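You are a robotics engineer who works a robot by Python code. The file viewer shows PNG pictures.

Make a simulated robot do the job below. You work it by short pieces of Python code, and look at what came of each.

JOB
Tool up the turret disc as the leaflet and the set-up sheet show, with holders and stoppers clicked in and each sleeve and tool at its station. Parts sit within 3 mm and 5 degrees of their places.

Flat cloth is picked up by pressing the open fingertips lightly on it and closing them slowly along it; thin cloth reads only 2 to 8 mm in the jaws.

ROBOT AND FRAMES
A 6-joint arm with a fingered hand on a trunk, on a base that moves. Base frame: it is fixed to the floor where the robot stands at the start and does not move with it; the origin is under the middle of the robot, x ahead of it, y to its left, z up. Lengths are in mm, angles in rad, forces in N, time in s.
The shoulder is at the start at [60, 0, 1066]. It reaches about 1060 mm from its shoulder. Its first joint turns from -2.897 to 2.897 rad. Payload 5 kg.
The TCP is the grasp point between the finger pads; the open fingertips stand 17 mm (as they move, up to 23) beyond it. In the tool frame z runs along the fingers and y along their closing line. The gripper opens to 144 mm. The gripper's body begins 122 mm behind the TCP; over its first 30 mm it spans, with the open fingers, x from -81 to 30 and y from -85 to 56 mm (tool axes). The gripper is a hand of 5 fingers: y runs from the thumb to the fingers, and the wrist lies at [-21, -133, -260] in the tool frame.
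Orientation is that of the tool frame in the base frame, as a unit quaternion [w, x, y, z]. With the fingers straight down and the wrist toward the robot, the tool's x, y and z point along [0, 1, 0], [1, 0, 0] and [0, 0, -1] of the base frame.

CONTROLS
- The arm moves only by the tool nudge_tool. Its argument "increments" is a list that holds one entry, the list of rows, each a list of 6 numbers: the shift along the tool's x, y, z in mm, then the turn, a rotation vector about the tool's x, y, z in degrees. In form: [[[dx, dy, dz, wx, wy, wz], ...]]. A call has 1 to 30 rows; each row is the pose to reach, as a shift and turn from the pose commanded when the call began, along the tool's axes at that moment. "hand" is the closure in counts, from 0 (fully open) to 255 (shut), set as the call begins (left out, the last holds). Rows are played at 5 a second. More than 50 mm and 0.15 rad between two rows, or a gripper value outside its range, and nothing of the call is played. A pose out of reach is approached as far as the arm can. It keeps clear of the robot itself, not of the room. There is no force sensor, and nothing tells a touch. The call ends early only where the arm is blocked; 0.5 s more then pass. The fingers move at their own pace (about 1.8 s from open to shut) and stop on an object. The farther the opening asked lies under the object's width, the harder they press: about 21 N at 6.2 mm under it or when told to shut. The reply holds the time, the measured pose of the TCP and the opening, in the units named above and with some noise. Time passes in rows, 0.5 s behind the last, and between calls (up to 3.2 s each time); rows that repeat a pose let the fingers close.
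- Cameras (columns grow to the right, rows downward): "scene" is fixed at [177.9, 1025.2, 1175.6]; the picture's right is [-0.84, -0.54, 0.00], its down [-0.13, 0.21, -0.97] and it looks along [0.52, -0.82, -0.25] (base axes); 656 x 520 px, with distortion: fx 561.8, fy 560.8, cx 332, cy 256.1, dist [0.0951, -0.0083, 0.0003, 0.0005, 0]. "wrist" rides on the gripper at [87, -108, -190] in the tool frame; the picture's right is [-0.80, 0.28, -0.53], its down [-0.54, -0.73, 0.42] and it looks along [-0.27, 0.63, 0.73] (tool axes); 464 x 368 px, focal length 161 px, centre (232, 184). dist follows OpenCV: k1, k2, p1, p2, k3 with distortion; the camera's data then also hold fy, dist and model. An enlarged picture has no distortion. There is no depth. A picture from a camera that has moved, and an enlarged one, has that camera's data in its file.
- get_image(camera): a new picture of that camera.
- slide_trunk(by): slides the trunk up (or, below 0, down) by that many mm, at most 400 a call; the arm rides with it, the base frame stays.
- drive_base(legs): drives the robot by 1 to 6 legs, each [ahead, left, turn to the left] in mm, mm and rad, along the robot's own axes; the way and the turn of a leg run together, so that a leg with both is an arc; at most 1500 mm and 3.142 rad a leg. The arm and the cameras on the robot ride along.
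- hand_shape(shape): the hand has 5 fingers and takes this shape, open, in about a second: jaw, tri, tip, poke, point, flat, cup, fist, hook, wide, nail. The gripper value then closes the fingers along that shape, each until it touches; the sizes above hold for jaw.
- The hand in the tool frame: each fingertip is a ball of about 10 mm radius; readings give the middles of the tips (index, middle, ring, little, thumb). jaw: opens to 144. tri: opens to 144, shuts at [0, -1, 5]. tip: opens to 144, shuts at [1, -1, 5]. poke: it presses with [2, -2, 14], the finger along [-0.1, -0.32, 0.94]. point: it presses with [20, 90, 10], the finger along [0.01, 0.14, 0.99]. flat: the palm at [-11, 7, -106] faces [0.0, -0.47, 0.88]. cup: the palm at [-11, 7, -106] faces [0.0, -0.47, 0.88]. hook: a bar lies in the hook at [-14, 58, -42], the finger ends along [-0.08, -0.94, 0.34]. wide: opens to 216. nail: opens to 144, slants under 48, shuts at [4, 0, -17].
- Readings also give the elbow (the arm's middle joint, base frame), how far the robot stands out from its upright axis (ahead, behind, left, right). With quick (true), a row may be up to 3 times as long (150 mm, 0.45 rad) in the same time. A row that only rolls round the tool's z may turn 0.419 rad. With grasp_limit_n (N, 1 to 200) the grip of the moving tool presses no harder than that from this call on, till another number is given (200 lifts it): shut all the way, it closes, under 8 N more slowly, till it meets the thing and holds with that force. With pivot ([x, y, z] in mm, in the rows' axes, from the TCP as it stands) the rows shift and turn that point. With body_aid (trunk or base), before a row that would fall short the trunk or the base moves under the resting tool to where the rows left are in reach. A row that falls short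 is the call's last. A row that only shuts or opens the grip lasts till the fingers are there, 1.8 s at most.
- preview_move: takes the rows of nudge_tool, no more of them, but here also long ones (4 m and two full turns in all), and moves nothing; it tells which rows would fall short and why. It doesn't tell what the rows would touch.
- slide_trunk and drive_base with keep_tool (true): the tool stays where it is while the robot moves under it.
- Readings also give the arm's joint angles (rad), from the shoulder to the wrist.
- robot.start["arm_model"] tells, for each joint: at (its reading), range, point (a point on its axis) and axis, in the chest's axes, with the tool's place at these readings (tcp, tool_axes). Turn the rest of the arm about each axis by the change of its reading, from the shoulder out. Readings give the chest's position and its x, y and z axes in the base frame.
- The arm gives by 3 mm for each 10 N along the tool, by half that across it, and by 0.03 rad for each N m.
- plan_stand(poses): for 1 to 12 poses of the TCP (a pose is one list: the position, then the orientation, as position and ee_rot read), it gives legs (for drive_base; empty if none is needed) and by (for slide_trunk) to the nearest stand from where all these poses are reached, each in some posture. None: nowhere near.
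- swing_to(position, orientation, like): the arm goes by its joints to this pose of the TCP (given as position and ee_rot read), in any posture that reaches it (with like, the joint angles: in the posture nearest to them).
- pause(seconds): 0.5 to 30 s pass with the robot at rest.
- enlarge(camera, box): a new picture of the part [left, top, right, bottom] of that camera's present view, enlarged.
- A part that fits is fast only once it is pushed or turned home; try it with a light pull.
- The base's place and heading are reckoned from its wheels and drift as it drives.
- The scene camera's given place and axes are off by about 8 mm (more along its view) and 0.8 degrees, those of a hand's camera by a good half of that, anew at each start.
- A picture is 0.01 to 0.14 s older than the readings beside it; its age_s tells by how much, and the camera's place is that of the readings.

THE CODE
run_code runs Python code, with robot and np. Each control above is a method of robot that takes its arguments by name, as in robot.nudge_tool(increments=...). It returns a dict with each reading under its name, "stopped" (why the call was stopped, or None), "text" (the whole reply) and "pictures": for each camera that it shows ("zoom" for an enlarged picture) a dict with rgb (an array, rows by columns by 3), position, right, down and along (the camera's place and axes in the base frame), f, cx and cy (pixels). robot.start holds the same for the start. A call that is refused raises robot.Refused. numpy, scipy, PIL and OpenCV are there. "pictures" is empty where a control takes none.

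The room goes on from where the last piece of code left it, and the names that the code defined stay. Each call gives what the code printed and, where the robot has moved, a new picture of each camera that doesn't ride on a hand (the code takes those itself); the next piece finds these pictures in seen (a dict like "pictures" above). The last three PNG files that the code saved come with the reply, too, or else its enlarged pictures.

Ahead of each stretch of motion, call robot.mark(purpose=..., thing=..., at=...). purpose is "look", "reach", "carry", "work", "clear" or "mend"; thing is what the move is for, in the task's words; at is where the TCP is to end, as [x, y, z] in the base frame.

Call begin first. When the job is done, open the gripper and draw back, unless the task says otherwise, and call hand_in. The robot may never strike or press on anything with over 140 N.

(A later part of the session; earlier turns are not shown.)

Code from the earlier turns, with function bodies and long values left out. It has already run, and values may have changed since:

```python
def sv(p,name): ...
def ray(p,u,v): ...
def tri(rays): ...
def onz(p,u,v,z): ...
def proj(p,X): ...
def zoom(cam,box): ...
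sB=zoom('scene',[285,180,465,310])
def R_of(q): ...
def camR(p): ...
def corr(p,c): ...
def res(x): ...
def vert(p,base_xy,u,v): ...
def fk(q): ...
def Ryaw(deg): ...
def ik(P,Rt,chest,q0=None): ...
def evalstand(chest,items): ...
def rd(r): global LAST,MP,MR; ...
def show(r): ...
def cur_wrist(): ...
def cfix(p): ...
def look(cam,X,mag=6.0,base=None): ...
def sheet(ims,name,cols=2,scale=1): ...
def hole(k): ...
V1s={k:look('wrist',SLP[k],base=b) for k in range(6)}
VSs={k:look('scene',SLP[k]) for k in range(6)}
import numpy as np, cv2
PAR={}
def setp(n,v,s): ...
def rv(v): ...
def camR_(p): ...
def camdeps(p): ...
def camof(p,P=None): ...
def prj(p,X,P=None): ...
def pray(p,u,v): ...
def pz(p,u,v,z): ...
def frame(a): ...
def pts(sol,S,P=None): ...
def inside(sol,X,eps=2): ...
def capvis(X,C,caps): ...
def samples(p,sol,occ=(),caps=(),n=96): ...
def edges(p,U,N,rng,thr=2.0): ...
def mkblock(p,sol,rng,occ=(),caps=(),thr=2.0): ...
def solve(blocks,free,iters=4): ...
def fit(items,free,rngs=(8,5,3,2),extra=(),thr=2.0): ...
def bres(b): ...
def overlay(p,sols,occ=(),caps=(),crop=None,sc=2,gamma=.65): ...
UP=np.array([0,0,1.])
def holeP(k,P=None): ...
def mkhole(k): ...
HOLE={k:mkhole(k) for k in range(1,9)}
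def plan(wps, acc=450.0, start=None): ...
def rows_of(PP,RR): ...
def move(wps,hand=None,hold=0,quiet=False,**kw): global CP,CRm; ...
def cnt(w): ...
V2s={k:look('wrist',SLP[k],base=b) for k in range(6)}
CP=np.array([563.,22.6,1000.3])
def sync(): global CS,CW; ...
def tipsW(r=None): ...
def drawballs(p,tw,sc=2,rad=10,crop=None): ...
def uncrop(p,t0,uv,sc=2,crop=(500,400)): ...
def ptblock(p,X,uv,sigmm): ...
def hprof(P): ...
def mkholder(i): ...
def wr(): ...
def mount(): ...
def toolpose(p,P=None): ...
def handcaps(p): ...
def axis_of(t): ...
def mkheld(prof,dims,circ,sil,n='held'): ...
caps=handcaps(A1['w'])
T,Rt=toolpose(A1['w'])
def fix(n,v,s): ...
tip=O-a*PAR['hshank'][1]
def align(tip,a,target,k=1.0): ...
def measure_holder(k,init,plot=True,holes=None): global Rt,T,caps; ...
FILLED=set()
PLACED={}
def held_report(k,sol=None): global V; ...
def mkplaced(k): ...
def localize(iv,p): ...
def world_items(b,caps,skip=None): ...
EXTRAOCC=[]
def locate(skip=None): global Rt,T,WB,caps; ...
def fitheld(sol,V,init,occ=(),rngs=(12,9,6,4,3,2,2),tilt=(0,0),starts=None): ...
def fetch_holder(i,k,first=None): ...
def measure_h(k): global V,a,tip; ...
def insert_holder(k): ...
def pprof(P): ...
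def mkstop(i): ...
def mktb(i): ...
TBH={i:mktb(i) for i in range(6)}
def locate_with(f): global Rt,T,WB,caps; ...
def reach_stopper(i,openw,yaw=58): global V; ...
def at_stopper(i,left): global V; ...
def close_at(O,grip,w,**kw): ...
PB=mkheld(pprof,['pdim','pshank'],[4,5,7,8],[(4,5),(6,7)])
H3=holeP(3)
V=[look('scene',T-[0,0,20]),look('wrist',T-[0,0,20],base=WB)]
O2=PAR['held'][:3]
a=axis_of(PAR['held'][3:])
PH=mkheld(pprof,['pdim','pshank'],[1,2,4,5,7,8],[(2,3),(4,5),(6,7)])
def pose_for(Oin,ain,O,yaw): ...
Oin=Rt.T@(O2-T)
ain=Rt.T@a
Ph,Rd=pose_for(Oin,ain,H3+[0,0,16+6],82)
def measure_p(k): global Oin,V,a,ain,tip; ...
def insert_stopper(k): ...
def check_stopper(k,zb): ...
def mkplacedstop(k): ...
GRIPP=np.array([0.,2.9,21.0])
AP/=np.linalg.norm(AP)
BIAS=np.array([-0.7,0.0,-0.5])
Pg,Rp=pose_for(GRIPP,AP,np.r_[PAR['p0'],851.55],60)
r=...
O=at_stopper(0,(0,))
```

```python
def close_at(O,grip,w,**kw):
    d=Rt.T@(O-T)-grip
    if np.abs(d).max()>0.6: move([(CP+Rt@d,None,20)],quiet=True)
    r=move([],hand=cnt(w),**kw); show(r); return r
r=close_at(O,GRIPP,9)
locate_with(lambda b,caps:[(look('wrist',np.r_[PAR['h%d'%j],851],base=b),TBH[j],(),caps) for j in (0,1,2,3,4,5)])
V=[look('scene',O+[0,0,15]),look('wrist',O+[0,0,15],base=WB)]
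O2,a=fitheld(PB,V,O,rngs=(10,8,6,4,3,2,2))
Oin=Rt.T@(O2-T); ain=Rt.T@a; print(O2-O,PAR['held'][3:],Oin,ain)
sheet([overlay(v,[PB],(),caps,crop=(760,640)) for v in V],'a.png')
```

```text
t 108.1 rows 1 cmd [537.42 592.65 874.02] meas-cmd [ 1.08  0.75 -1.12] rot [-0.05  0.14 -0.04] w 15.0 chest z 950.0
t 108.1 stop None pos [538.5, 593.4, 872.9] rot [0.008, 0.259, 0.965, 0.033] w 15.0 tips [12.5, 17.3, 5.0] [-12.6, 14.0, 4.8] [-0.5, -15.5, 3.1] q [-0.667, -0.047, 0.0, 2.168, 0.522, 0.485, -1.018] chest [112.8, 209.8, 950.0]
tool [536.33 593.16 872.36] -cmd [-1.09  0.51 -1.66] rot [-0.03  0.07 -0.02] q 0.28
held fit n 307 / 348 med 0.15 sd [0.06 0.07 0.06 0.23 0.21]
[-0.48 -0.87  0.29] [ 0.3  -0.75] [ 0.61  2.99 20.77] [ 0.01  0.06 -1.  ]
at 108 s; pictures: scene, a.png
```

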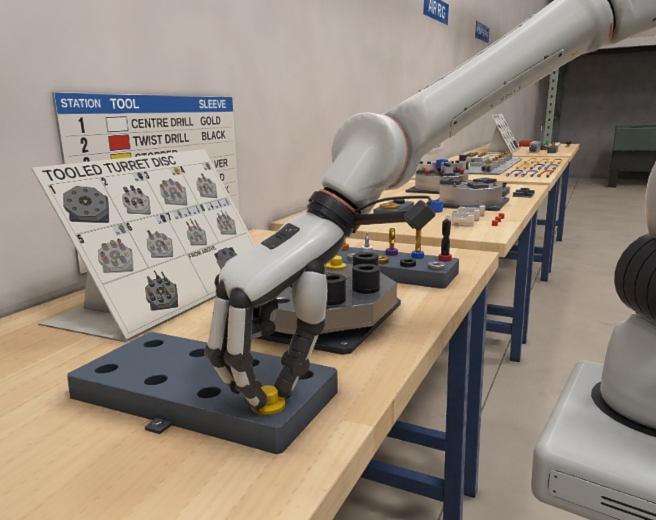

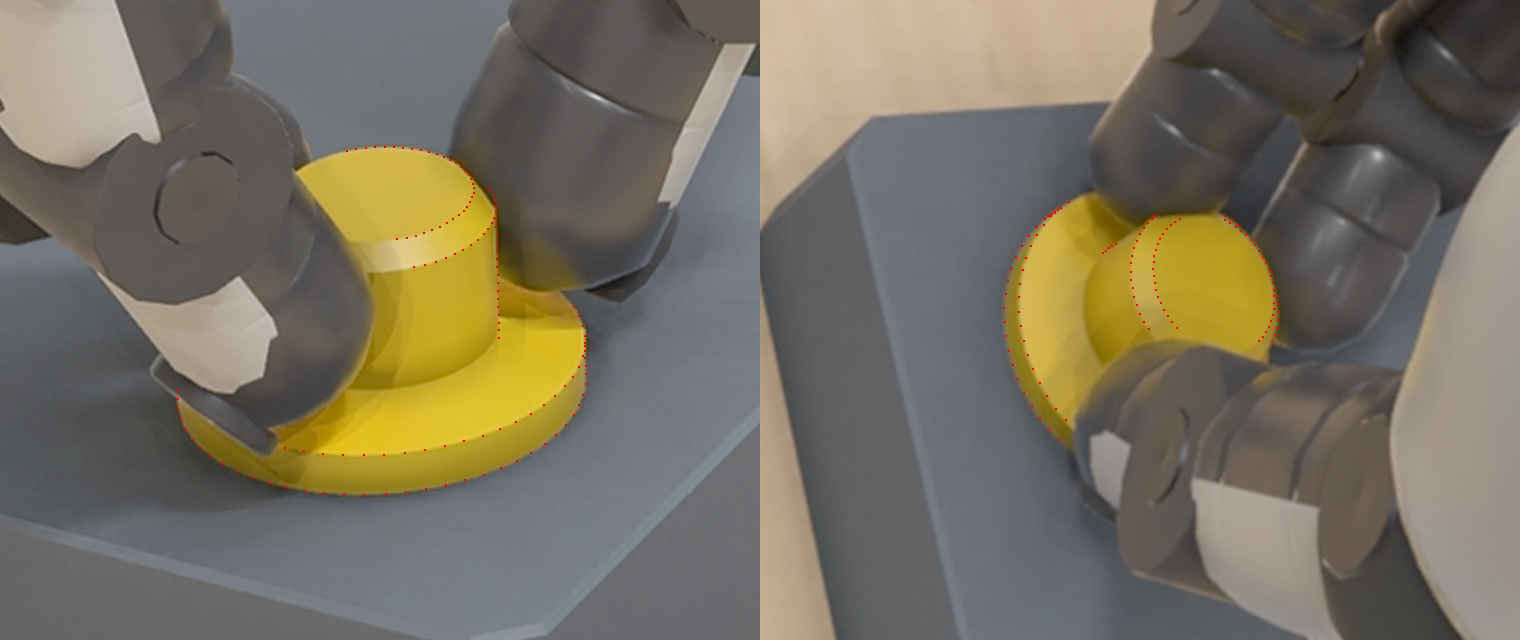

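```python
H7=holeP(7); BIAS=np.array([-0.9,0.0,-0.5])
robot.mark(purpose='carry',thing='stopper to station 7',at=[float(H7[0]),float(H7[1]),902.])
Ph,Rd=pose_for(Oin,ain,H7+[0,0,16+6],65)
move([(CP+[0,0,20],None,50),(np.r_[CP[:2],952],None,150,40),(np.r_[Ph[:2],950],Rd,230,20),(Ph,None,100)])
measure_p(7)
```

```text
t 111.3 rows 13 cmd [687.23 370.54 924.58] meas-cmd [ 1.77  1.16 -0.28] rot [-0.35  0.15 -0.18] w 14.7 chest z 949.3
tool [687.42 370.33 923.55] -cmd [ 0.19 -0.21 -1.03] rot [-0.2   0.11 -0.14] q 0.32
held fit n 454 / 532 med 0.23 sd [0.05 0.05 0.04 0.18 0.15]
tip-hole [ 0.96 -0.81  4.84] tilt [-0.35  0.06] in tool [ 0.5   2.53 21.36] [ 0.01  0.06 -1.  ]
at 111 s; pictures: scene, a.png
```

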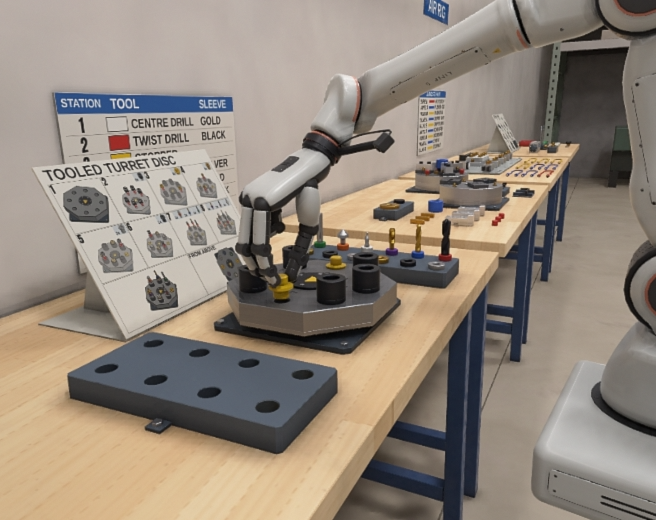

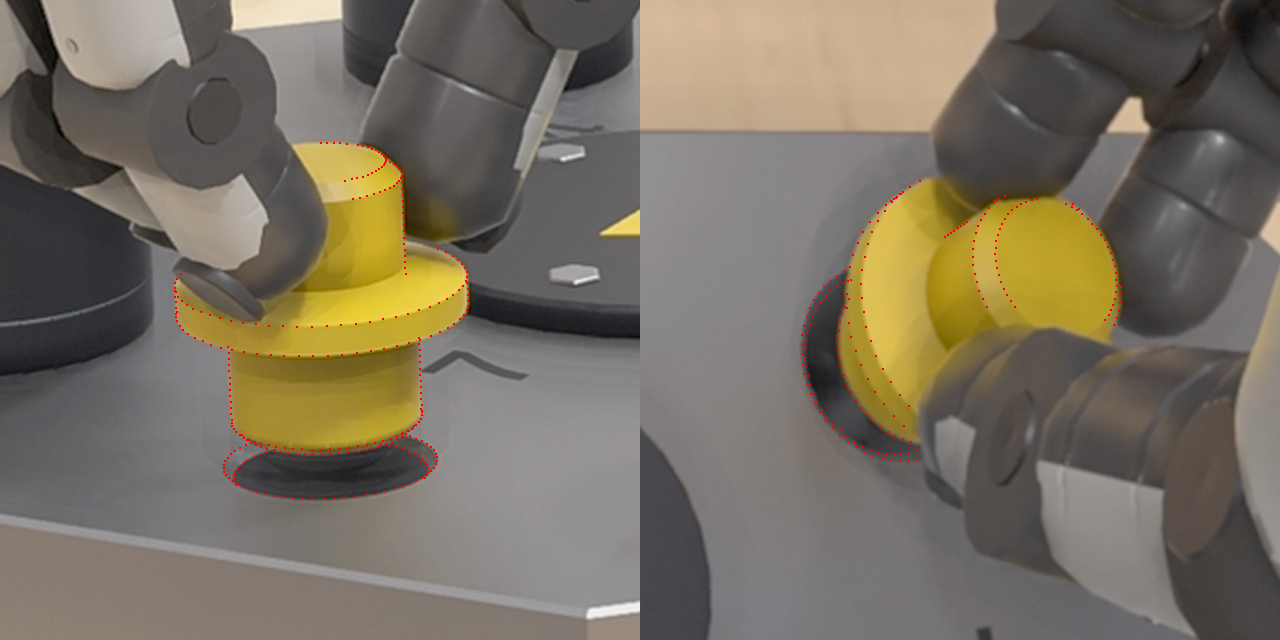

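```python
ok=insert_stopper(7)
if ok: FILLED.add(7); setp('s7',holeP(7),.2); PLACED[7]=mkplacedstop(7)
SCOL=['gold','black','silver','gold','black','silver']
setp('sdim',[17.3,9.5,0.6,1.0],[1,1.5,.5,.5]) # R,H,outer chamfer,bore chamfer
setp('sshank',[12.6,26,1.0],[.5,6,.5]); setp('tray2z',[851.55],[2])
for c,v in (('gold',5.5),('silver',7.3),('black',9.3)): setp('bore_'+c,[v],[2])
def sprof(c):
    def f(P):
        R,H,ch,cb=P['sdim']; r=P['bore_'+c][0]; rs,Ls,cs=P['sshank']
        return [(r,-Ls),(rs-cs,-Ls),(rs,-Ls+cs),(rs,0),(R,0),(R,H-ch),(R-ch,H),(r+cb,H),(r,H-cb)]
    return f
sB['cam']='scene'
for i,u in enumerate([(77,277),(164,287),(255,297),(350,308),(449,319),(552,330)]): setp('sl%d'%i,pz(sB,*u,861.3)[:2],10)
def mksleeve(i):
    n='sl%d'%i; f=sprof(SCOL[i])
    return dict(deps=[n,'tray2z','sdim','bore_'+SCOL[i]],fn=lambda P:(np.r_[P[n],P['tray2z']],UP,f(P)),circ=[4,5,6,7,8],sil=[(4,5)])
SLV={i:mksleeve(i) for i in range(6)}
print(np.array([PAR['sl%d'%i] for i in range(6)]))
sheet([overlay(VSs[i],[SLV[i]],crop=(260,220)) for i in range(6)]+[overlay(V1s[i],[SLV[i]],crop=(260,220)) for i in range(6)]+[overlay(V2s[i],[SLV[i]],crop=(260,220)) for i in range(6)],'a.png',cols=6)
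```

```text
t 113.0 rows 7 cmd [686.23 371.12 894.71] meas-cmd [2.47 0.78 7.19] rot [ 0.35 -0.37 -0.21] w 15.9 chest z 949.5
t 114.1 rows 3 cmd [686.23 371.12 905.31] meas-cmd [ 1.67 -0.32 -2.21] rot [ 0.09  0.04 -0.2 ] w 13.8 chest z 949.1
tool [686.03 370.27 902.73] -cmd [-0.2  -0.86 -2.59] rot [ 0.1   0.   -0.18] q 0.32
held fit n 318 / 382 med 0.20 sd [0.07 0.07 0.05 0.21 0.24]
part-hole [ 0.02 -0.02  0.09] tilt [-0.03 -0.22] in tool [ 0.39  3.15 21.38] pull mm 1.5595782317969906
OK
[[882.48  27.09]
 [822.46  20.83]
 [762.78  13.63]
 [702.4    7.52]
 [642.59   0.53]
 [583.33  -7.28]]
at 114 s; pictures: scene, b.png, a.png
```

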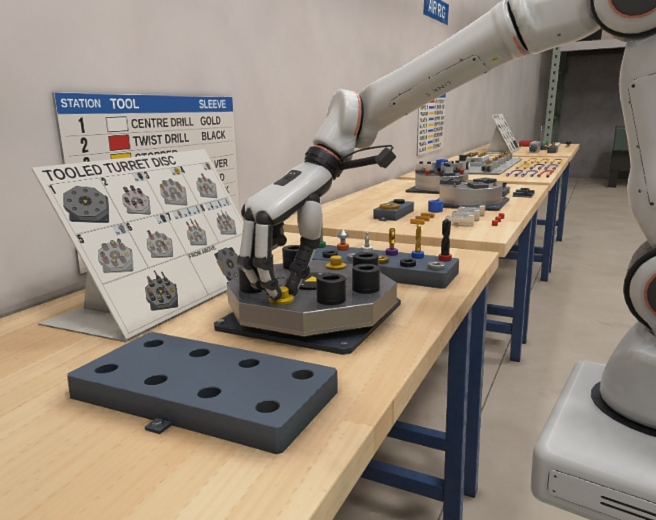

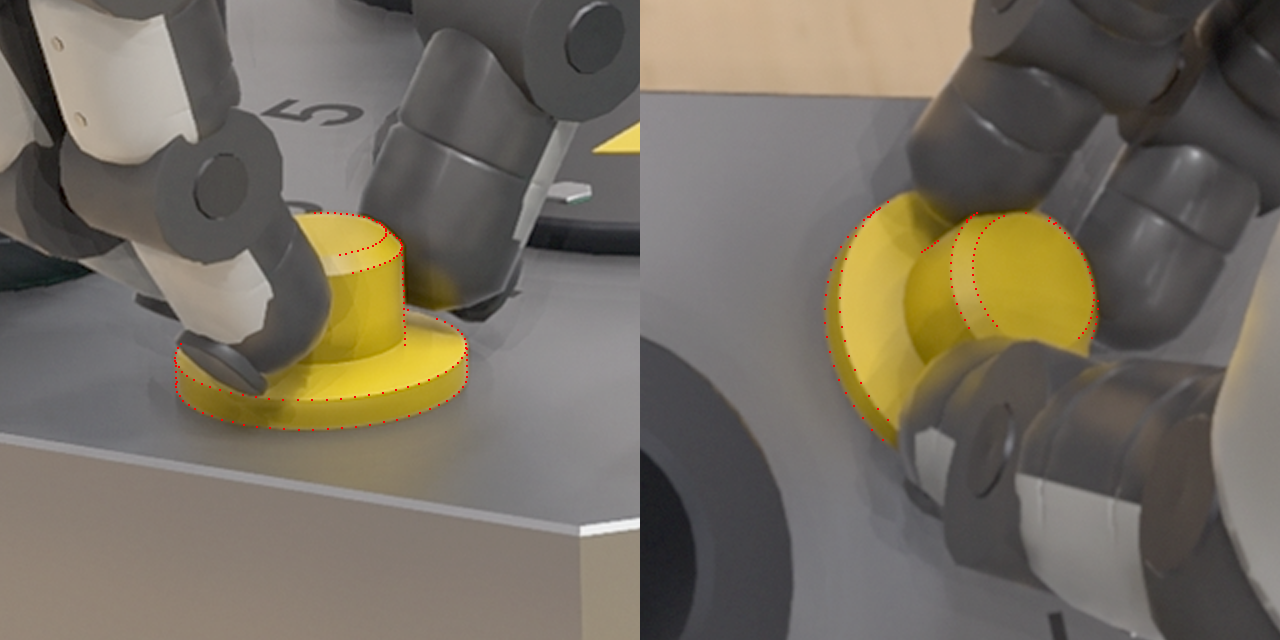

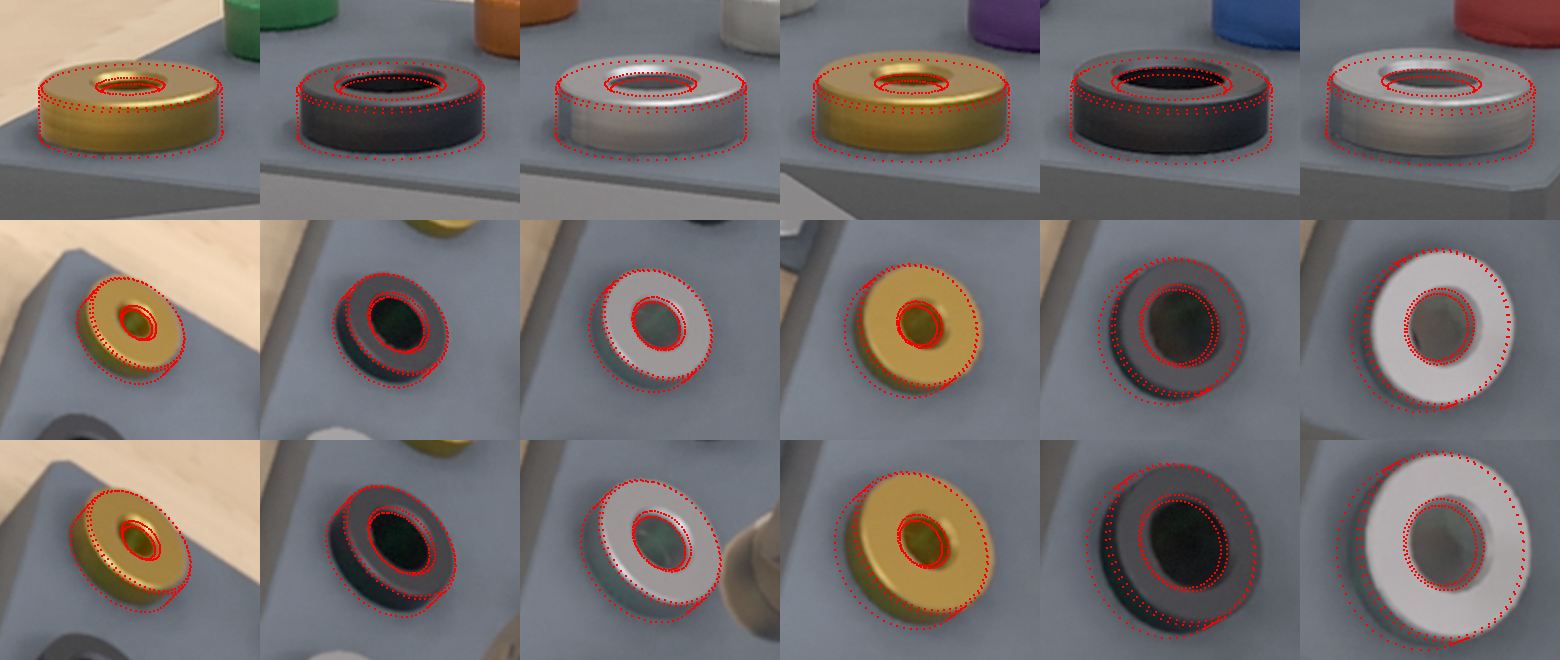

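```python
sn=['sl%d'%i for i in range(6)]
isl=[(Vv[i],SLV[i]) for Vv in (VSs,V1s,V2s) for i in range(6)]
fix('sdim',[17,9.5,0.7,1.3],[1,1.5,.1,.1])
B,sd=fit(isl,sn+['tray2z'],rngs=(6,4,3))
B,sd=fit(isl,sn+['tray2z','sdim','bore_gold','bore_silver','bore_black'],rngs=(3,2,2,1.5))
for n in sd: print(n,PAR[n],sd[n])
sheet([overlay(VSs[i],[SLV[i]],crop=(260,220)) for i in range(6)]+[overlay(V1s[i],[SLV[i]],crop=(260,220)) for i in range(6)]+[overlay(V2s[i],[SLV[i]],crop=(260,220)) for i in range(6)],'a.png',cols=6)
sheet([cv2.resize(VSs[1]['rgb'][40:330,120:520],None,fx=2,fy=2,interpolation=cv2.INTER_CUBIC),cv2.resize(VSs[4]['rgb'][0:290,130:530],None,fx=2,fy=2,interpolation=cv2.INTER_CUBIC)],'b.png')
```

```text
sl0 [881.77  28.67] [0.06 0.05]
sl1 [822.04  21.26] [0.06 0.05]
sl2 [762.44  13.92] [0.05 0.05]
sl3 [702.89   6.44] [0.04 0.04]
sl4 [643.31  -0.87] [0.04 0.04]
sl5 [583.71  -8.26] [0.03 0.04]
tray2z [852.87] [0.05]
sdim [16.93  9.49  0.64  1.26] [0.02 0.05 0.03 0.02]
bore_gold [5.96] [0.04]
bore_silver [7.55] [0.03]
bore_black [9.01] [0.03]
at 114 s; pictures: a.png, b.png
```

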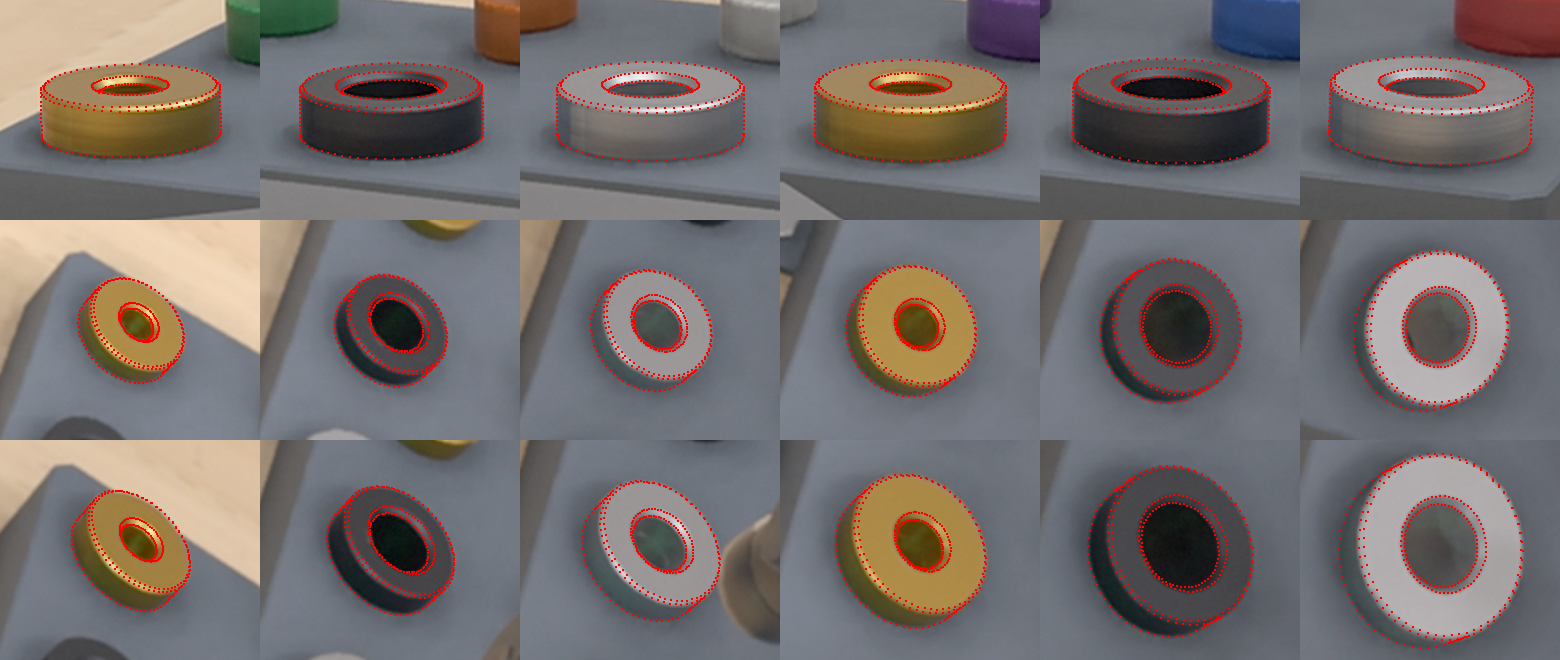

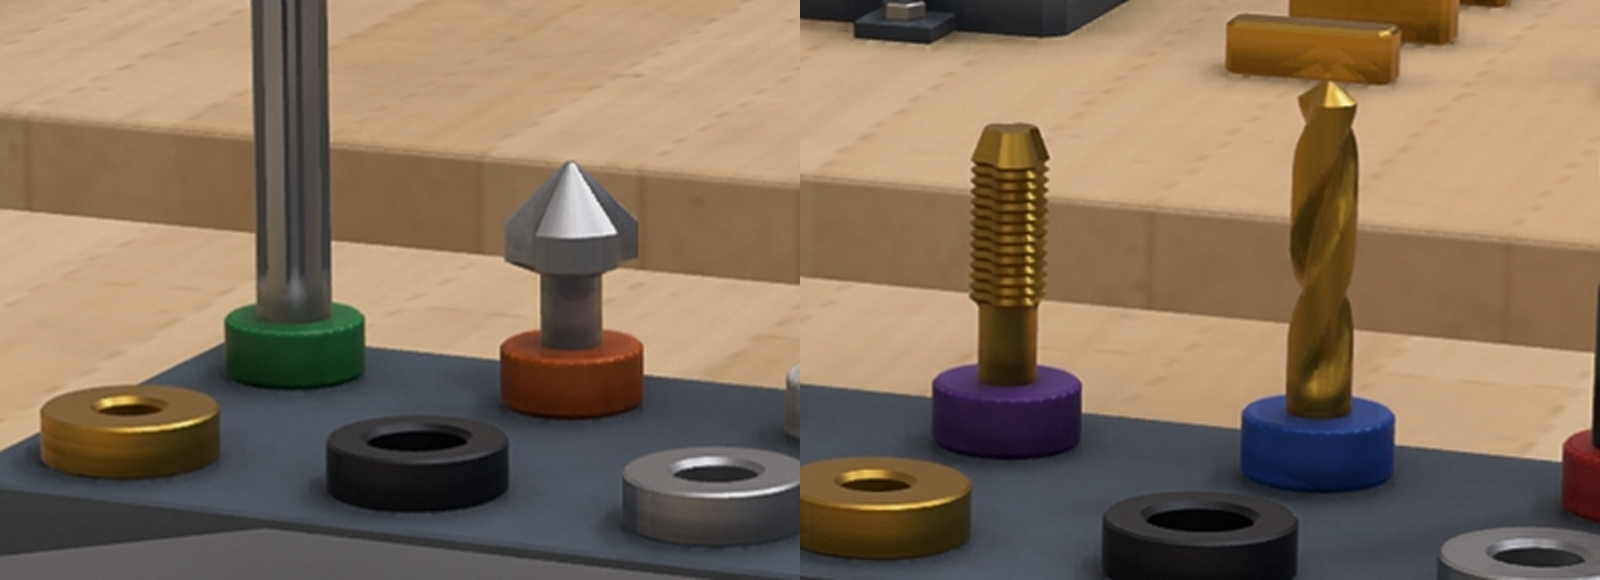

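```python
TN=['reamer','countersink','centre','tap','blue','red']
TB_R={'reamer':7.4,'countersink':6,'centre':5.8,'tap':5.7,'blue':6,'red':9}
TB_H={'reamer':78,'countersink':45,'centre':44,'tap':58,'blue':72,'red':88}
TSH={'reamer':'silver','countersink':'black','centre':'gold','tap':'silver','blue':'gold','red':'black'}
ang=np.arctan2(*(PAR['sl0']-PAR['sl5'])[::-1]); print(np.degrees(ang)); ux=np.array([np.cos(ang),np.sin(ang)]); uy=np.array([-ux[1],ux[0]])
setp('cdim',[14,10,0.8],[1,1.5,.3])
for t in TN: setp('tsh_'+t,[PAR['bore_'+TSH[t]][0]-.2,26,1.0],[.5,6,.5]); setp('tb_'+t,[TB_R[t]],[1])
def tprof(t):
    def f(P):
        R,H,ch=P['cdim']; rs,Ls,cs=P['tsh_'+t]; rb=P['tb_'+t][0]; Ht=TB_H[t]
        head={'countersink':[(rb,25),(13,26),(13,32),(0,Ht)],'tap':[(rb,24),(7.2,25),(7.2,Ht-7),(5,Ht),(0,Ht)],'centre':[(rb,24),(2.6,34),(2.6,Ht-3),(0,Ht)]}.get(t,[(rb,24),(rb,Ht-4),(0,Ht)])
        return [(0,-Ls),(rs-cs,-Ls),(rs,-Ls+cs),(rs,0),(R,0),(R,H-ch),(R-ch,H),(rb,H)]+head
    return f
def mktool(i):
    n='tl%d'%i; f=tprof(TN[i])
    return dict(deps=[n,'tray2z','cdim','tb_'+TN[i]],fn=lambda P:(np.r_[P[n],P['tray2z']],UP,f(P)),circ=[4,5,6],sil=[(4,5)])
for i,u in enumerate([(127,251),(211,260),(299,268),(390,278),(485,288),(583,298)]): setp('tl%d'%i,pz(sB,*u,862.8)[:2],10)
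TL={i:mktool(i) for i in range(6)}
print(np.array([[(PAR['tl%d'%i]-PAR['sl%d'%i])@ux,(PAR['tl%d'%i]-PAR['sl%d'%i])@uy] for i in range(6)]))
off=np.mean([(PAR['tl%d'%i]-PAR['sl%d'%i])@uy for i in range(6)])
for i in range(6): setp('tl%d'%i,PAR['sl%d'%i]+uy*off,10)
tn=['tl%d'%i for i in range(6)]
occT=list(TL.values())
itl=[(Vv[i],TL[i],occT,(handcaps(Vv[i]) if Vv is not VSs else ())) for Vv in (VSs,V1s) for i in range(6)]
B,sd=fit(itl,tn,rngs=(8,6,4,3)); B,sd=fit(itl,tn+['cdim'],rngs=(3,2,2))
for n in sd: print(n,PAR[n],sd[n])
print(np.array([[(PAR['tl%d'%i]-PAR['sl%d'%i])@ux,(PAR['tl%d'%i]-PAR['sl%d'%i])@uy] for i in range(6)]))
TLfull={i:dict(TL[i],sil=[(4,5),(7,8),(8,9),(9,10)]) for i in range(6)}
sheet([overlay(VSs[i],[TLfull[i]],crop=(260,520)) for i in range(6)]+[overlay(V1s[i],[TL[i]],crop=(260,220)) for i in range(6)],'a.png',cols=6)
chest=np.array([112.5,208,950.])
for P,y in [((882,29,869),55),((882,29,990),55),((584,-8,869),55),((890,-41,869),55),((592,-78,869),55),((801,286,936),20),((599,261,936),20),((599,261,1060),20)]:
    print(P,y,evalstand(chest,[('',P,y)])[0][2:])
```

```text
7.063653540229127
[[ -0.64 -69.16]
 [ -0.66 -68.05]
 [  0.11 -70.35]
 [ -0.46 -68.51]
 [ -0.75 -67.82]
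 [ -0.23 -67.76]]
tl0 [890.32 -41.01] [0.11 0.12]
tl1 [830.58 -48.37] [0.1  0.11]
tl2 [770.95 -55.56] [0.09 0.1 ]
tl3 [711.46 -63.12] [0.07 0.09]
tl4 [651.94 -70.36] [0.07 0.09]
tl5 [592.33 -77.83] [0.06 0.09]
cdim [13.93 10.78 -0.06] [0.03 0.03 0.03]
[[ -0.08 -70.2 ]
 [ -0.09 -70.15]
 [ -0.1  -69.99]
 [ -0.05 -70.09]
 [  0.03 -70.02]
 [ -0.   -70.1 ]]
(882, 29, 869) 55 (array([ 0.43,  0.92, -0.  ,  0.76,  0.15,  1.65, -1.99]), np.float64(3.4303661975188085e-13))
(882, 29, 990) 55 (array([ 0.43,  1.06,  0.  ,  0.21, -0.07,  2.09, -1.96]), np.float64(6.530888706648801))
(584, -8, 869) 55 (array([ 0.76,  0.2 , -0.  ,  1.87,  0.23,  1.51, -2.43]), np.float64(2.8562103796945657e-11))
(890, -41, 869) 55 (array([ 0.51,  1.23,  0.  ,  0.21,  0.  ,  1.96, -2.05]), np.float64(6.196376874839618))
(592, -78, 869) 55 (array([ 0.85,  0.35,  0.  ,  1.67,  0.16,  1.62, -2.5 ]), np.float64(6.245922909526696e-12))
(801, 286, 936) 20 (array([-0.02,  0.2 , -0.  ,  1.69,  0.12,  0.76, -0.72]), np.float64(2.6969197807476384e-13))
(599, 261, 936) 20 (array([ 0.04, -0.37, -0.  ,  2.28,  0.18,  0.77, -0.82]), np.float64(1.2983538809363829e-11))
(599, 261, 1060) 20 (array([ 0.04, -0.4 ,  0.  ,  2.  , -0.02,  1.12, -0.79]), np.float64(5.533495151089636e-12))
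at 114 s; pictures: a.png
```

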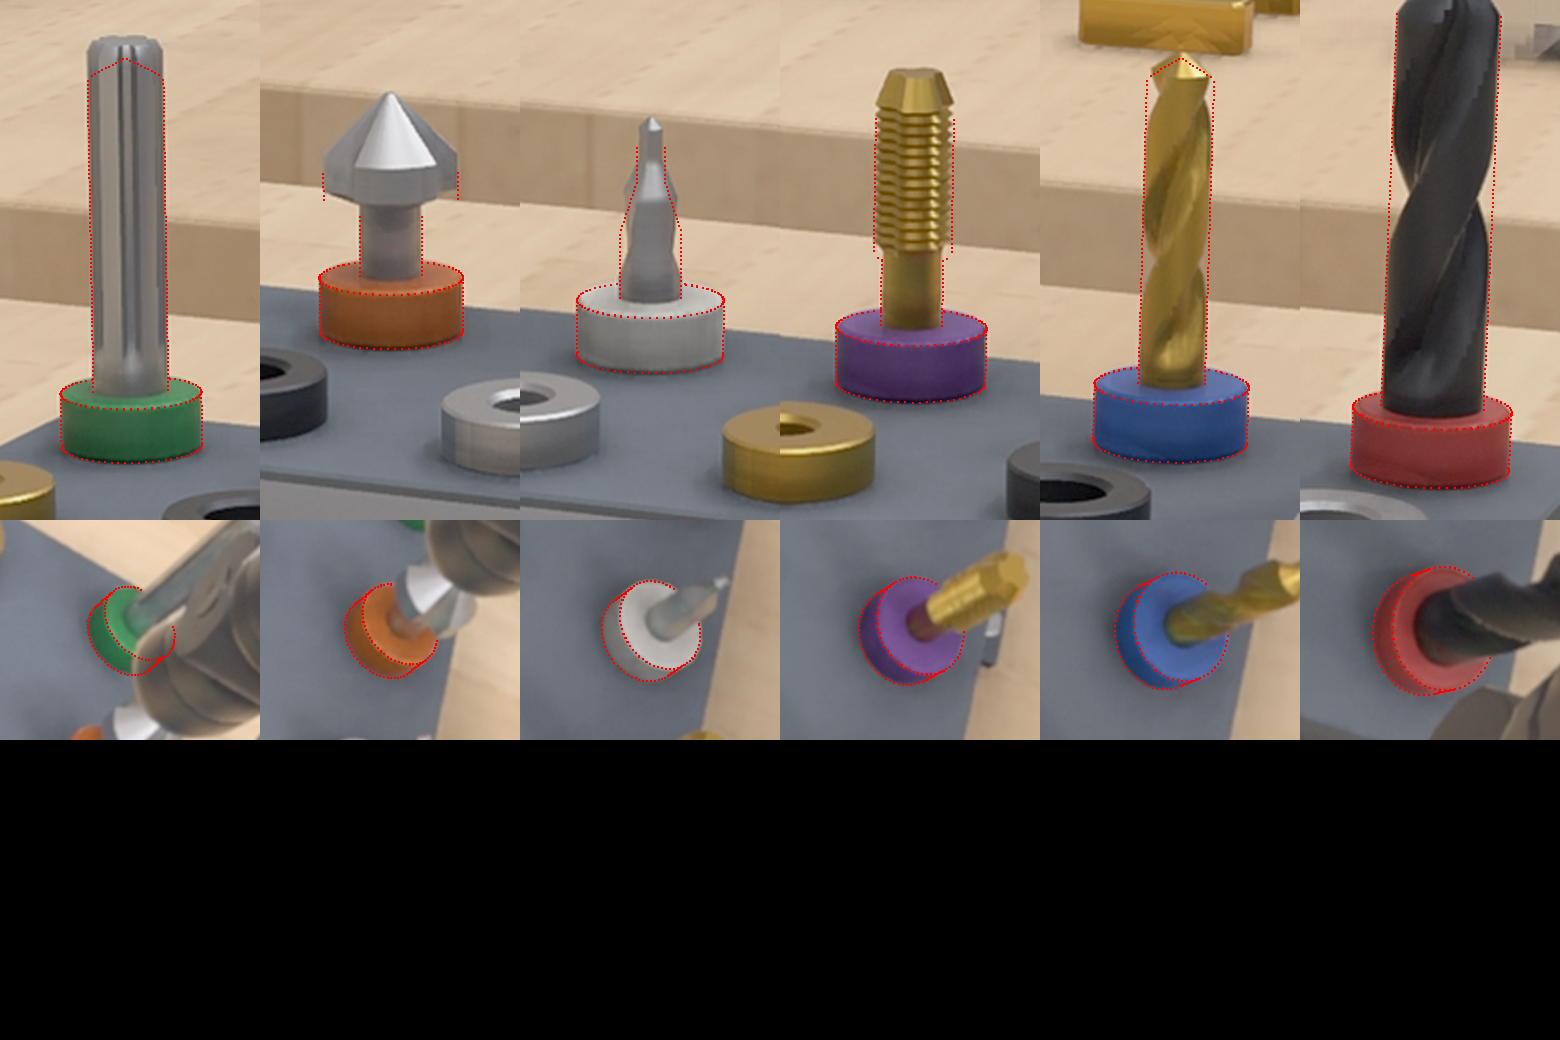

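```python
top=PAR['tray2z'][0]+PAR['sdim'][1]; ctop=PAR['tray2z'][0]+PAR['cdim'][1]; TZ=851.55
fix('tray2z',[TZ],.01); fix('sdim',[16.95,top-TZ,0.64,1.26],[.05,.3,.02,.02]); setp('sbot',[PAR['tray2z'][0]*0+1.3],[1]); fix('cdim',[13.95,ctop-TZ+.6,0.9],[.05,.3,.02])
def sprof(c):
    def f(P):
        R,H,ch,cb=P['sdim']; r=P['bore_'+c][0]; rs,Ls,cs=P['sshank']; b=P['sbot'][0]
        return [(r,-Ls),(rs-cs,-Ls),(rs,-Ls+cs),(rs,0),(R-b,0),(R,b),(R,H-ch),(R-ch,H),(r+cb,H),(r,H-cb)]
    return f
def mksleeve(i):
    n='sl%d'%i; f=sprof(SCOL[i])
    return dict(deps=[n,'tray2z','sdim','bore_'+SCOL[i]],fn=lambda P:(np.r_[P[n],P['tray2z']],UP,f(P)),circ=[5,6,7,8,9],sil=[(5,6)])
SLV={i:mksleeve(i) for i in range(6)}
TB_H={'reamer':85,'countersink':47,'centre':47,'tap':60,'blue':74,'red':92}
def tprof(t):
    def f(P):
        R,H,ch=P['cdim']; rs,Ls,cs=P['tsh_'+t]; rb=P['tb_'+t][0]; Ht=TB_H[t]
        head={'countersink':[(rb,26),(13,27),(13,33),(0,Ht)],'tap':[(rb,25),(7.2,26),(7.2,Ht-7),(5,Ht),(0,Ht)],'centre':[(rb,30),(2.6,37),(2.6,Ht-3),(0,Ht)]}.get(t,[(rb,25),(rb,Ht-4),(0,Ht)])
        return [(0,-Ls),(rs-cs,-Ls),(rs,-Ls+cs),(rs,0),(R-1,0),(R,1),(R,H-ch),(R-ch,H),(rb,H)]+head
    return f
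def mktool(i):
    n='tl%d'%i; f=tprof(TN[i])
    return dict(deps=[n,'tray2z','cdim','tb_'+TN[i]],fn=lambda P:(np.r_[P[n],P['tray2z']],UP,f(P)),circ=[5,6,7],sil=[(5,6)])
TL={i:mktool(i) for i in range(6)}
SLEFT=set(range(6)); TLEFT=set(range(6)); TB2={}
def tray_items(b,caps,skip=None):
    occ=[TL[j] for j in TLEFT]+[SLV[j] for j in SLEFT]
    iv=[(look('wrist',np.r_[PAR['sl%d'%j],858],base=b),SLV[j],occ,caps) for j in SLEFT if ('s',j)!=skip]
    iv+=[(look('wrist',np.r_[PAR['tl%d'%j],858],base=b),TL[j],occ,caps) for j in TLEFT if ('t',j)!=skip]
    iv+=[(look('wrist',np.r_[PAR[n],852],base=b),TB2[n],occ,caps) for n in TB2]
    iv+=[(look('wrist',PAR['s%d'%j][:3]+[0,0,25],base=b),PLACED[j],list(PLACED.values())+EXTRAOCC,caps) for j in (2,3,4)]
    return iv
GRIPS=np.array([-0.3,2.3,16.2]); AS=np.array([0,0.015,-1.]); AS/=np.linalg.norm(AS)
BIAS=np.array([-0.5,0.0,-0.7])
O=np.r_[PAR['sl0'],TZ]; Pg,Rp=pose_for(GRIPS,AS,O,37)
robot.mark(purpose='clear',thing='stopper at station 7',at=[float(x) for x in np.r_[CP[:2],960]])
move([],hand=cnt(42),quiet=True)
robot.mark(purpose='reach',thing='gold sleeve',at=[float(x) for x in Pg])
r=move([(np.r_[CP[:2],966],None,150,22),(np.r_[Pg[:2]+[-25,55],958],Rp,230,30),(np.r_[Pg[:2],935],None,200,22),(Pg+[0,0,5],None,90)]); show(r)
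iv=locate_with(tray_items); print('sleeve in tool',Rt.T@(O-T))
V=[look('scene',O+[0,0,15]),look('wrist',O+[0,0,10],base=WB)]
sheet([overlay(v,[SLV[0]],(),caps,crop=(760,640)) for v in V],'a.png'); sv(WB,'b.png')
```

```text
t 120.1 rows 17 cmd [880.05  27.38 873.41] meas-cmd [ 1.05 -1.38 -0.01] rot [-0.26  0.17 -0.13] w 40.0 chest z 950.4
t 120.1 stop None pos [881.1, 26.0, 873.4] rot [0.003, 0.447, 0.894, 0.004] w 40.0 tips [13.2, 30.1, 6.3] [-12.2, 31.2, 4.9] [-0.7, -32.2, 4.6] q [0.429, 0.721, 0.0, 1.082, 0.298, 1.278, -1.67] chest [113.4, 207.2, 950.4]
tool [879.54  25.45 873.03] -cmd [-0.52 -1.93 -0.38] rot [ 0.02  0.07 -0.09] q 0.60
sleeve in tool [ 1.22  3.41 21.53]
at 120 s; pictures: scene, a.png, b.png
```

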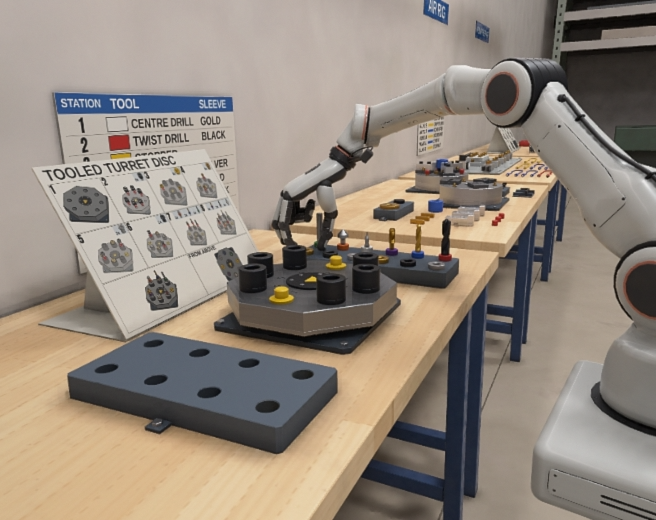

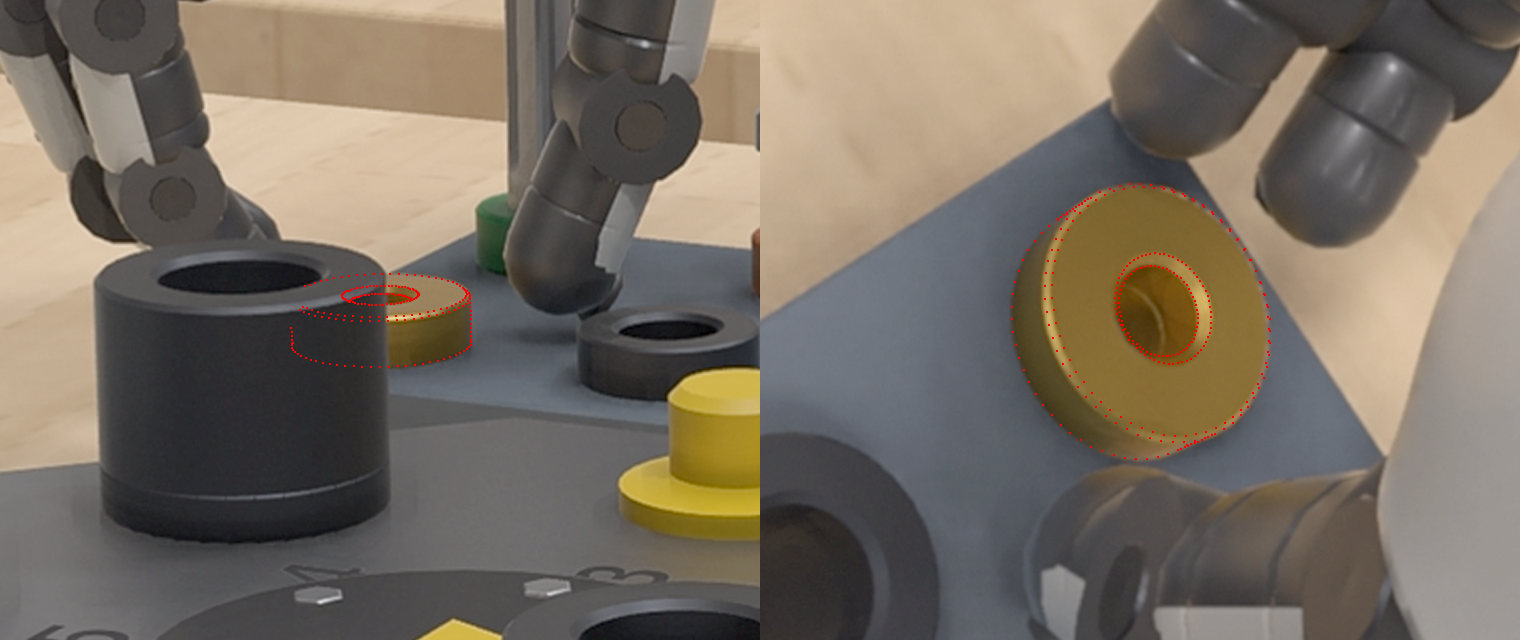

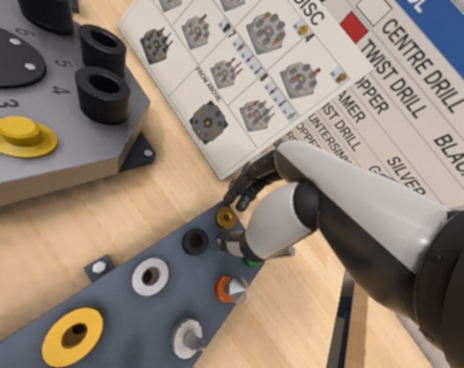

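```python
isl=[(Vv[i],SLV[i]) for Vv in (VSs,V1s,V2s) for i in range(6)]
occT=list(TL.values())
itl=[(Vv[i],TL[i],occT,(handcaps(Vv[i]) if Vv is not VSs else ())) for Vv in (VSs,V1s) for i in range(6)]
ivT=[i for i in iv if i[0] is not None]
fix('sdim',PAR['sdim'],[.1,.5,.2,.2])
pn='pose%d'%WB['pose']
B,sd=fit(isl+itl+ivT,sn+tn+[pn,'sdim','cdim','bore_gold','bore_silver','bore_black'],rngs=(4,3,2,2))
for n in sd: print(n,PAR[n],sd[n])
print(np.array([np.median(np.abs(bres(b))) for b in B]))
T,Rt=toolpose(WB); O=np.r_[PAR['sl0'],TZ]; print(T-CP,'sleeve in tool',Rt.T@(O-T))
sheet([overlay(i[0],[i[1]],i[2],i[3],sc=1) for i in ivT],'a.png',cols=4,scale=.85)
```

```text
sl0 [881.67  28.68] [0.05 0.04]
sl1 [822.01  21.3 ] [0.04 0.03]
sl2 [762.41  13.9 ] [0.03 0.03]
sl3 [702.83   6.49] [0.03 0.03]
sl4 [643.24  -0.83] [0.04 0.04]
sl5 [583.66  -8.2 ] [0.03 0.04]
tl0 [890.61 -41.1 ] [0.08 0.08]
tl1 [830.92 -48.52] [0.06 0.05]
tl2 [771.09 -55.74] [0.04 0.05]
tl3 [711.69 -63.4 ] [0.09 0.11]
tl4 [652.16 -70.69] [0.08 0.1 ]
tl5 [592.5  -78.11] [0.07 0.1 ]
pose55 [-0.25 -2.46  0.05  0.05 -0.01 -0.02] [0.1  0.09 0.05 0.02 0.03 0.01]
sdim [16.96 10.79  0.56  1.22] [0.01 0.02 0.01 0.02]
cdim [13.97 12.73  0.88] [0.02 0.03 0.02]
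bore_gold [6.21] [0.02]
bore_silver [7.68] [0.02]
bore_black [9.16] [0.02]
[0.26 0.25 0.19 0.23 0.22 0.16 0.59 0.57 0.41 0.48 0.35 0.46 0.58 0.59 0.44 0.45 0.41 0.4  0.34 0.37 0.34 0.35 0.42 0.44 0.43 0.53 0.57 0.44 0.44 0.44 0.38
 0.37 0.23 0.32 0.45 0.41 0.53 0.31 0.38]
[-0.51 -1.88 -0.26] sleeve in tool [ 1.26  3.33 21.65]
at 120 s; pictures: a.png
```

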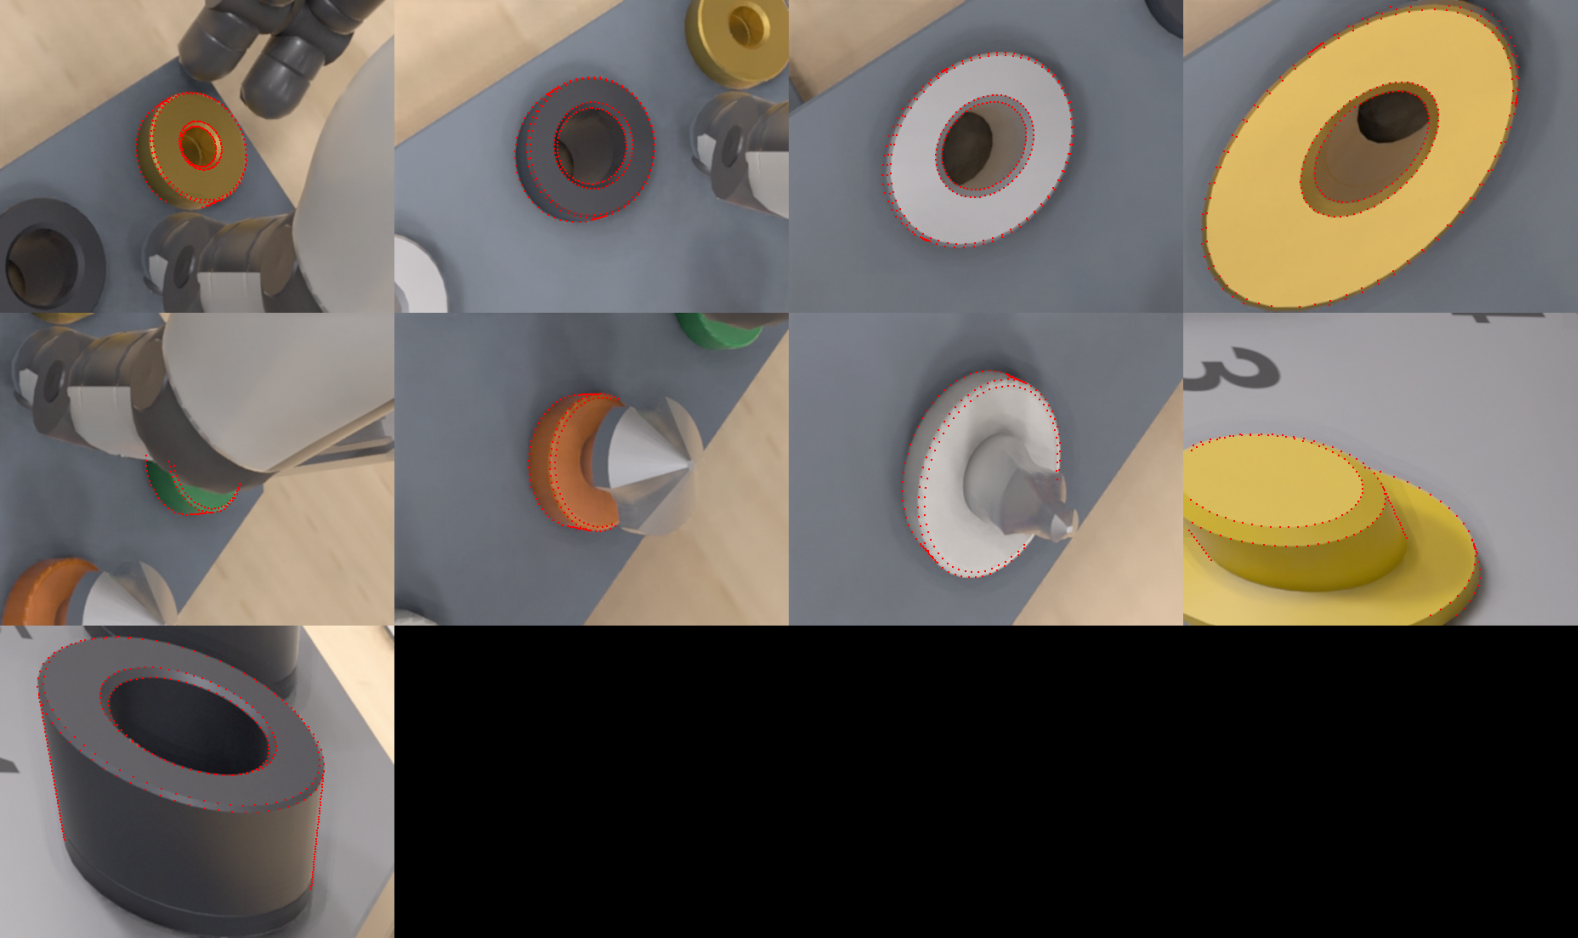

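```python
dz=0.78; TZ=851.55+dz; fix('tray2z',[TZ],.01); fix('sdim',PAR['sdim']-[0,dz,0,0],.02); fix('cdim',PAR['cdim']-[0,dz,0],.02); fix('sbot',[0.55],.3)
O=np.r_[PAR['sl0'],TZ]
def go_grip(O,grip):
    d=Rt@(Rt.T@(O-T)-grip); move([(CP+np.r_[d[:2],d[2]*0.45],None,25,1),(CP+d,None,20)])
go_grip(O,GRIPS)
r=move([],hand=cnt(20)); show(r)
SH={c:mkheld(sprof(c),['sdim','sshank','sbot','bore_'+c],[1,2,5,6,7,8,9],[(2,3),(5,6)]) for c in ('gold','silver','black')}
SB={c:mkheld(sprof(c),['sdim','sbot','bore_'+c],[5,6,7,8,9],[(5,6)]) for c in ('gold','silver','black')}
def grip_report(sol,O,skip,scene=True):
    global Oin,ain,V
    locate_with(lambda b,caps:tray_items(b,caps,skip))
    V=[look('scene',O+[0,0,15]),look('wrist',O+[0,0,10],base=WB)]
    O2,a=fitheld(sol,V,O,list(PLACED.values())+EXTRAOCC,rngs=(10,8,6,4,3,2,2),starts=[[0,0,0],[0,0,1]])
    Oin=Rt.T@(O2-T); ain=Rt.T@a; print('moved',O2-O,'tilt',PAR['held'][3:],'in tool',Oin,ain)
    for t in np.array(LAST['fingertips'])[[0,1,4]]:
        d=T+Rt@t-O2; print('h %.1f r %.1f'%(d@a,np.linalg.norm(d-(d@a)*a)),end='; ')
    sheet([overlay(v,[sol],list(PLACED.values()),caps,crop=(760,640)) for v in V],'a.png')
grip_report(SB['gold'],O,('s',0))
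```

```text
t 121.0 rows 2 cmd [880.    29.29 868.76] meas-cmd [ 0.1  -1.69  3.34] rot [-0.26  0.17 -0.13] w 42.5 chest z 950.4
t 122.3 rows 1 cmd [880.    29.29 868.76] meas-cmd [-1.3  -0.09  6.24] rot [-0.16 -0.13 -0.23] w 24.7 chest z 949.3
t 122.3 stop None pos [878.7, 29.2, 875.0] rot [0.005, 0.448, 0.894, 0.006] w 24.7 tips [11.3, 14.9, 3.6] [-12.7, 18.0, 3.8] [1.8, -14.7, 1.0] q [0.426, 0.717, 0.0, 1.089, 0.304, 1.267, -1.667] chest [112.8, 207.0, 949.3]
tool [879.73  29.15 873.88] -cmd [-0.27 -0.14  5.13] rot [-0.21 -0.12 -0.12] q 0.39
held fit n 226 / 281 med 0.27 sd [0.1  0.1  0.09 0.62 0.56]
moved [-0.45 -0.69 -0.01] tilt [-0.27 -0.54] in tool [-1.73  0.2  21.58] [ 0.01  0.01 -1.  ]
h 18.2 r 19.5; h 17.9 r 20.8; h 20.5 r 15.5;
at 122 s; pictures: scene, a.png
```

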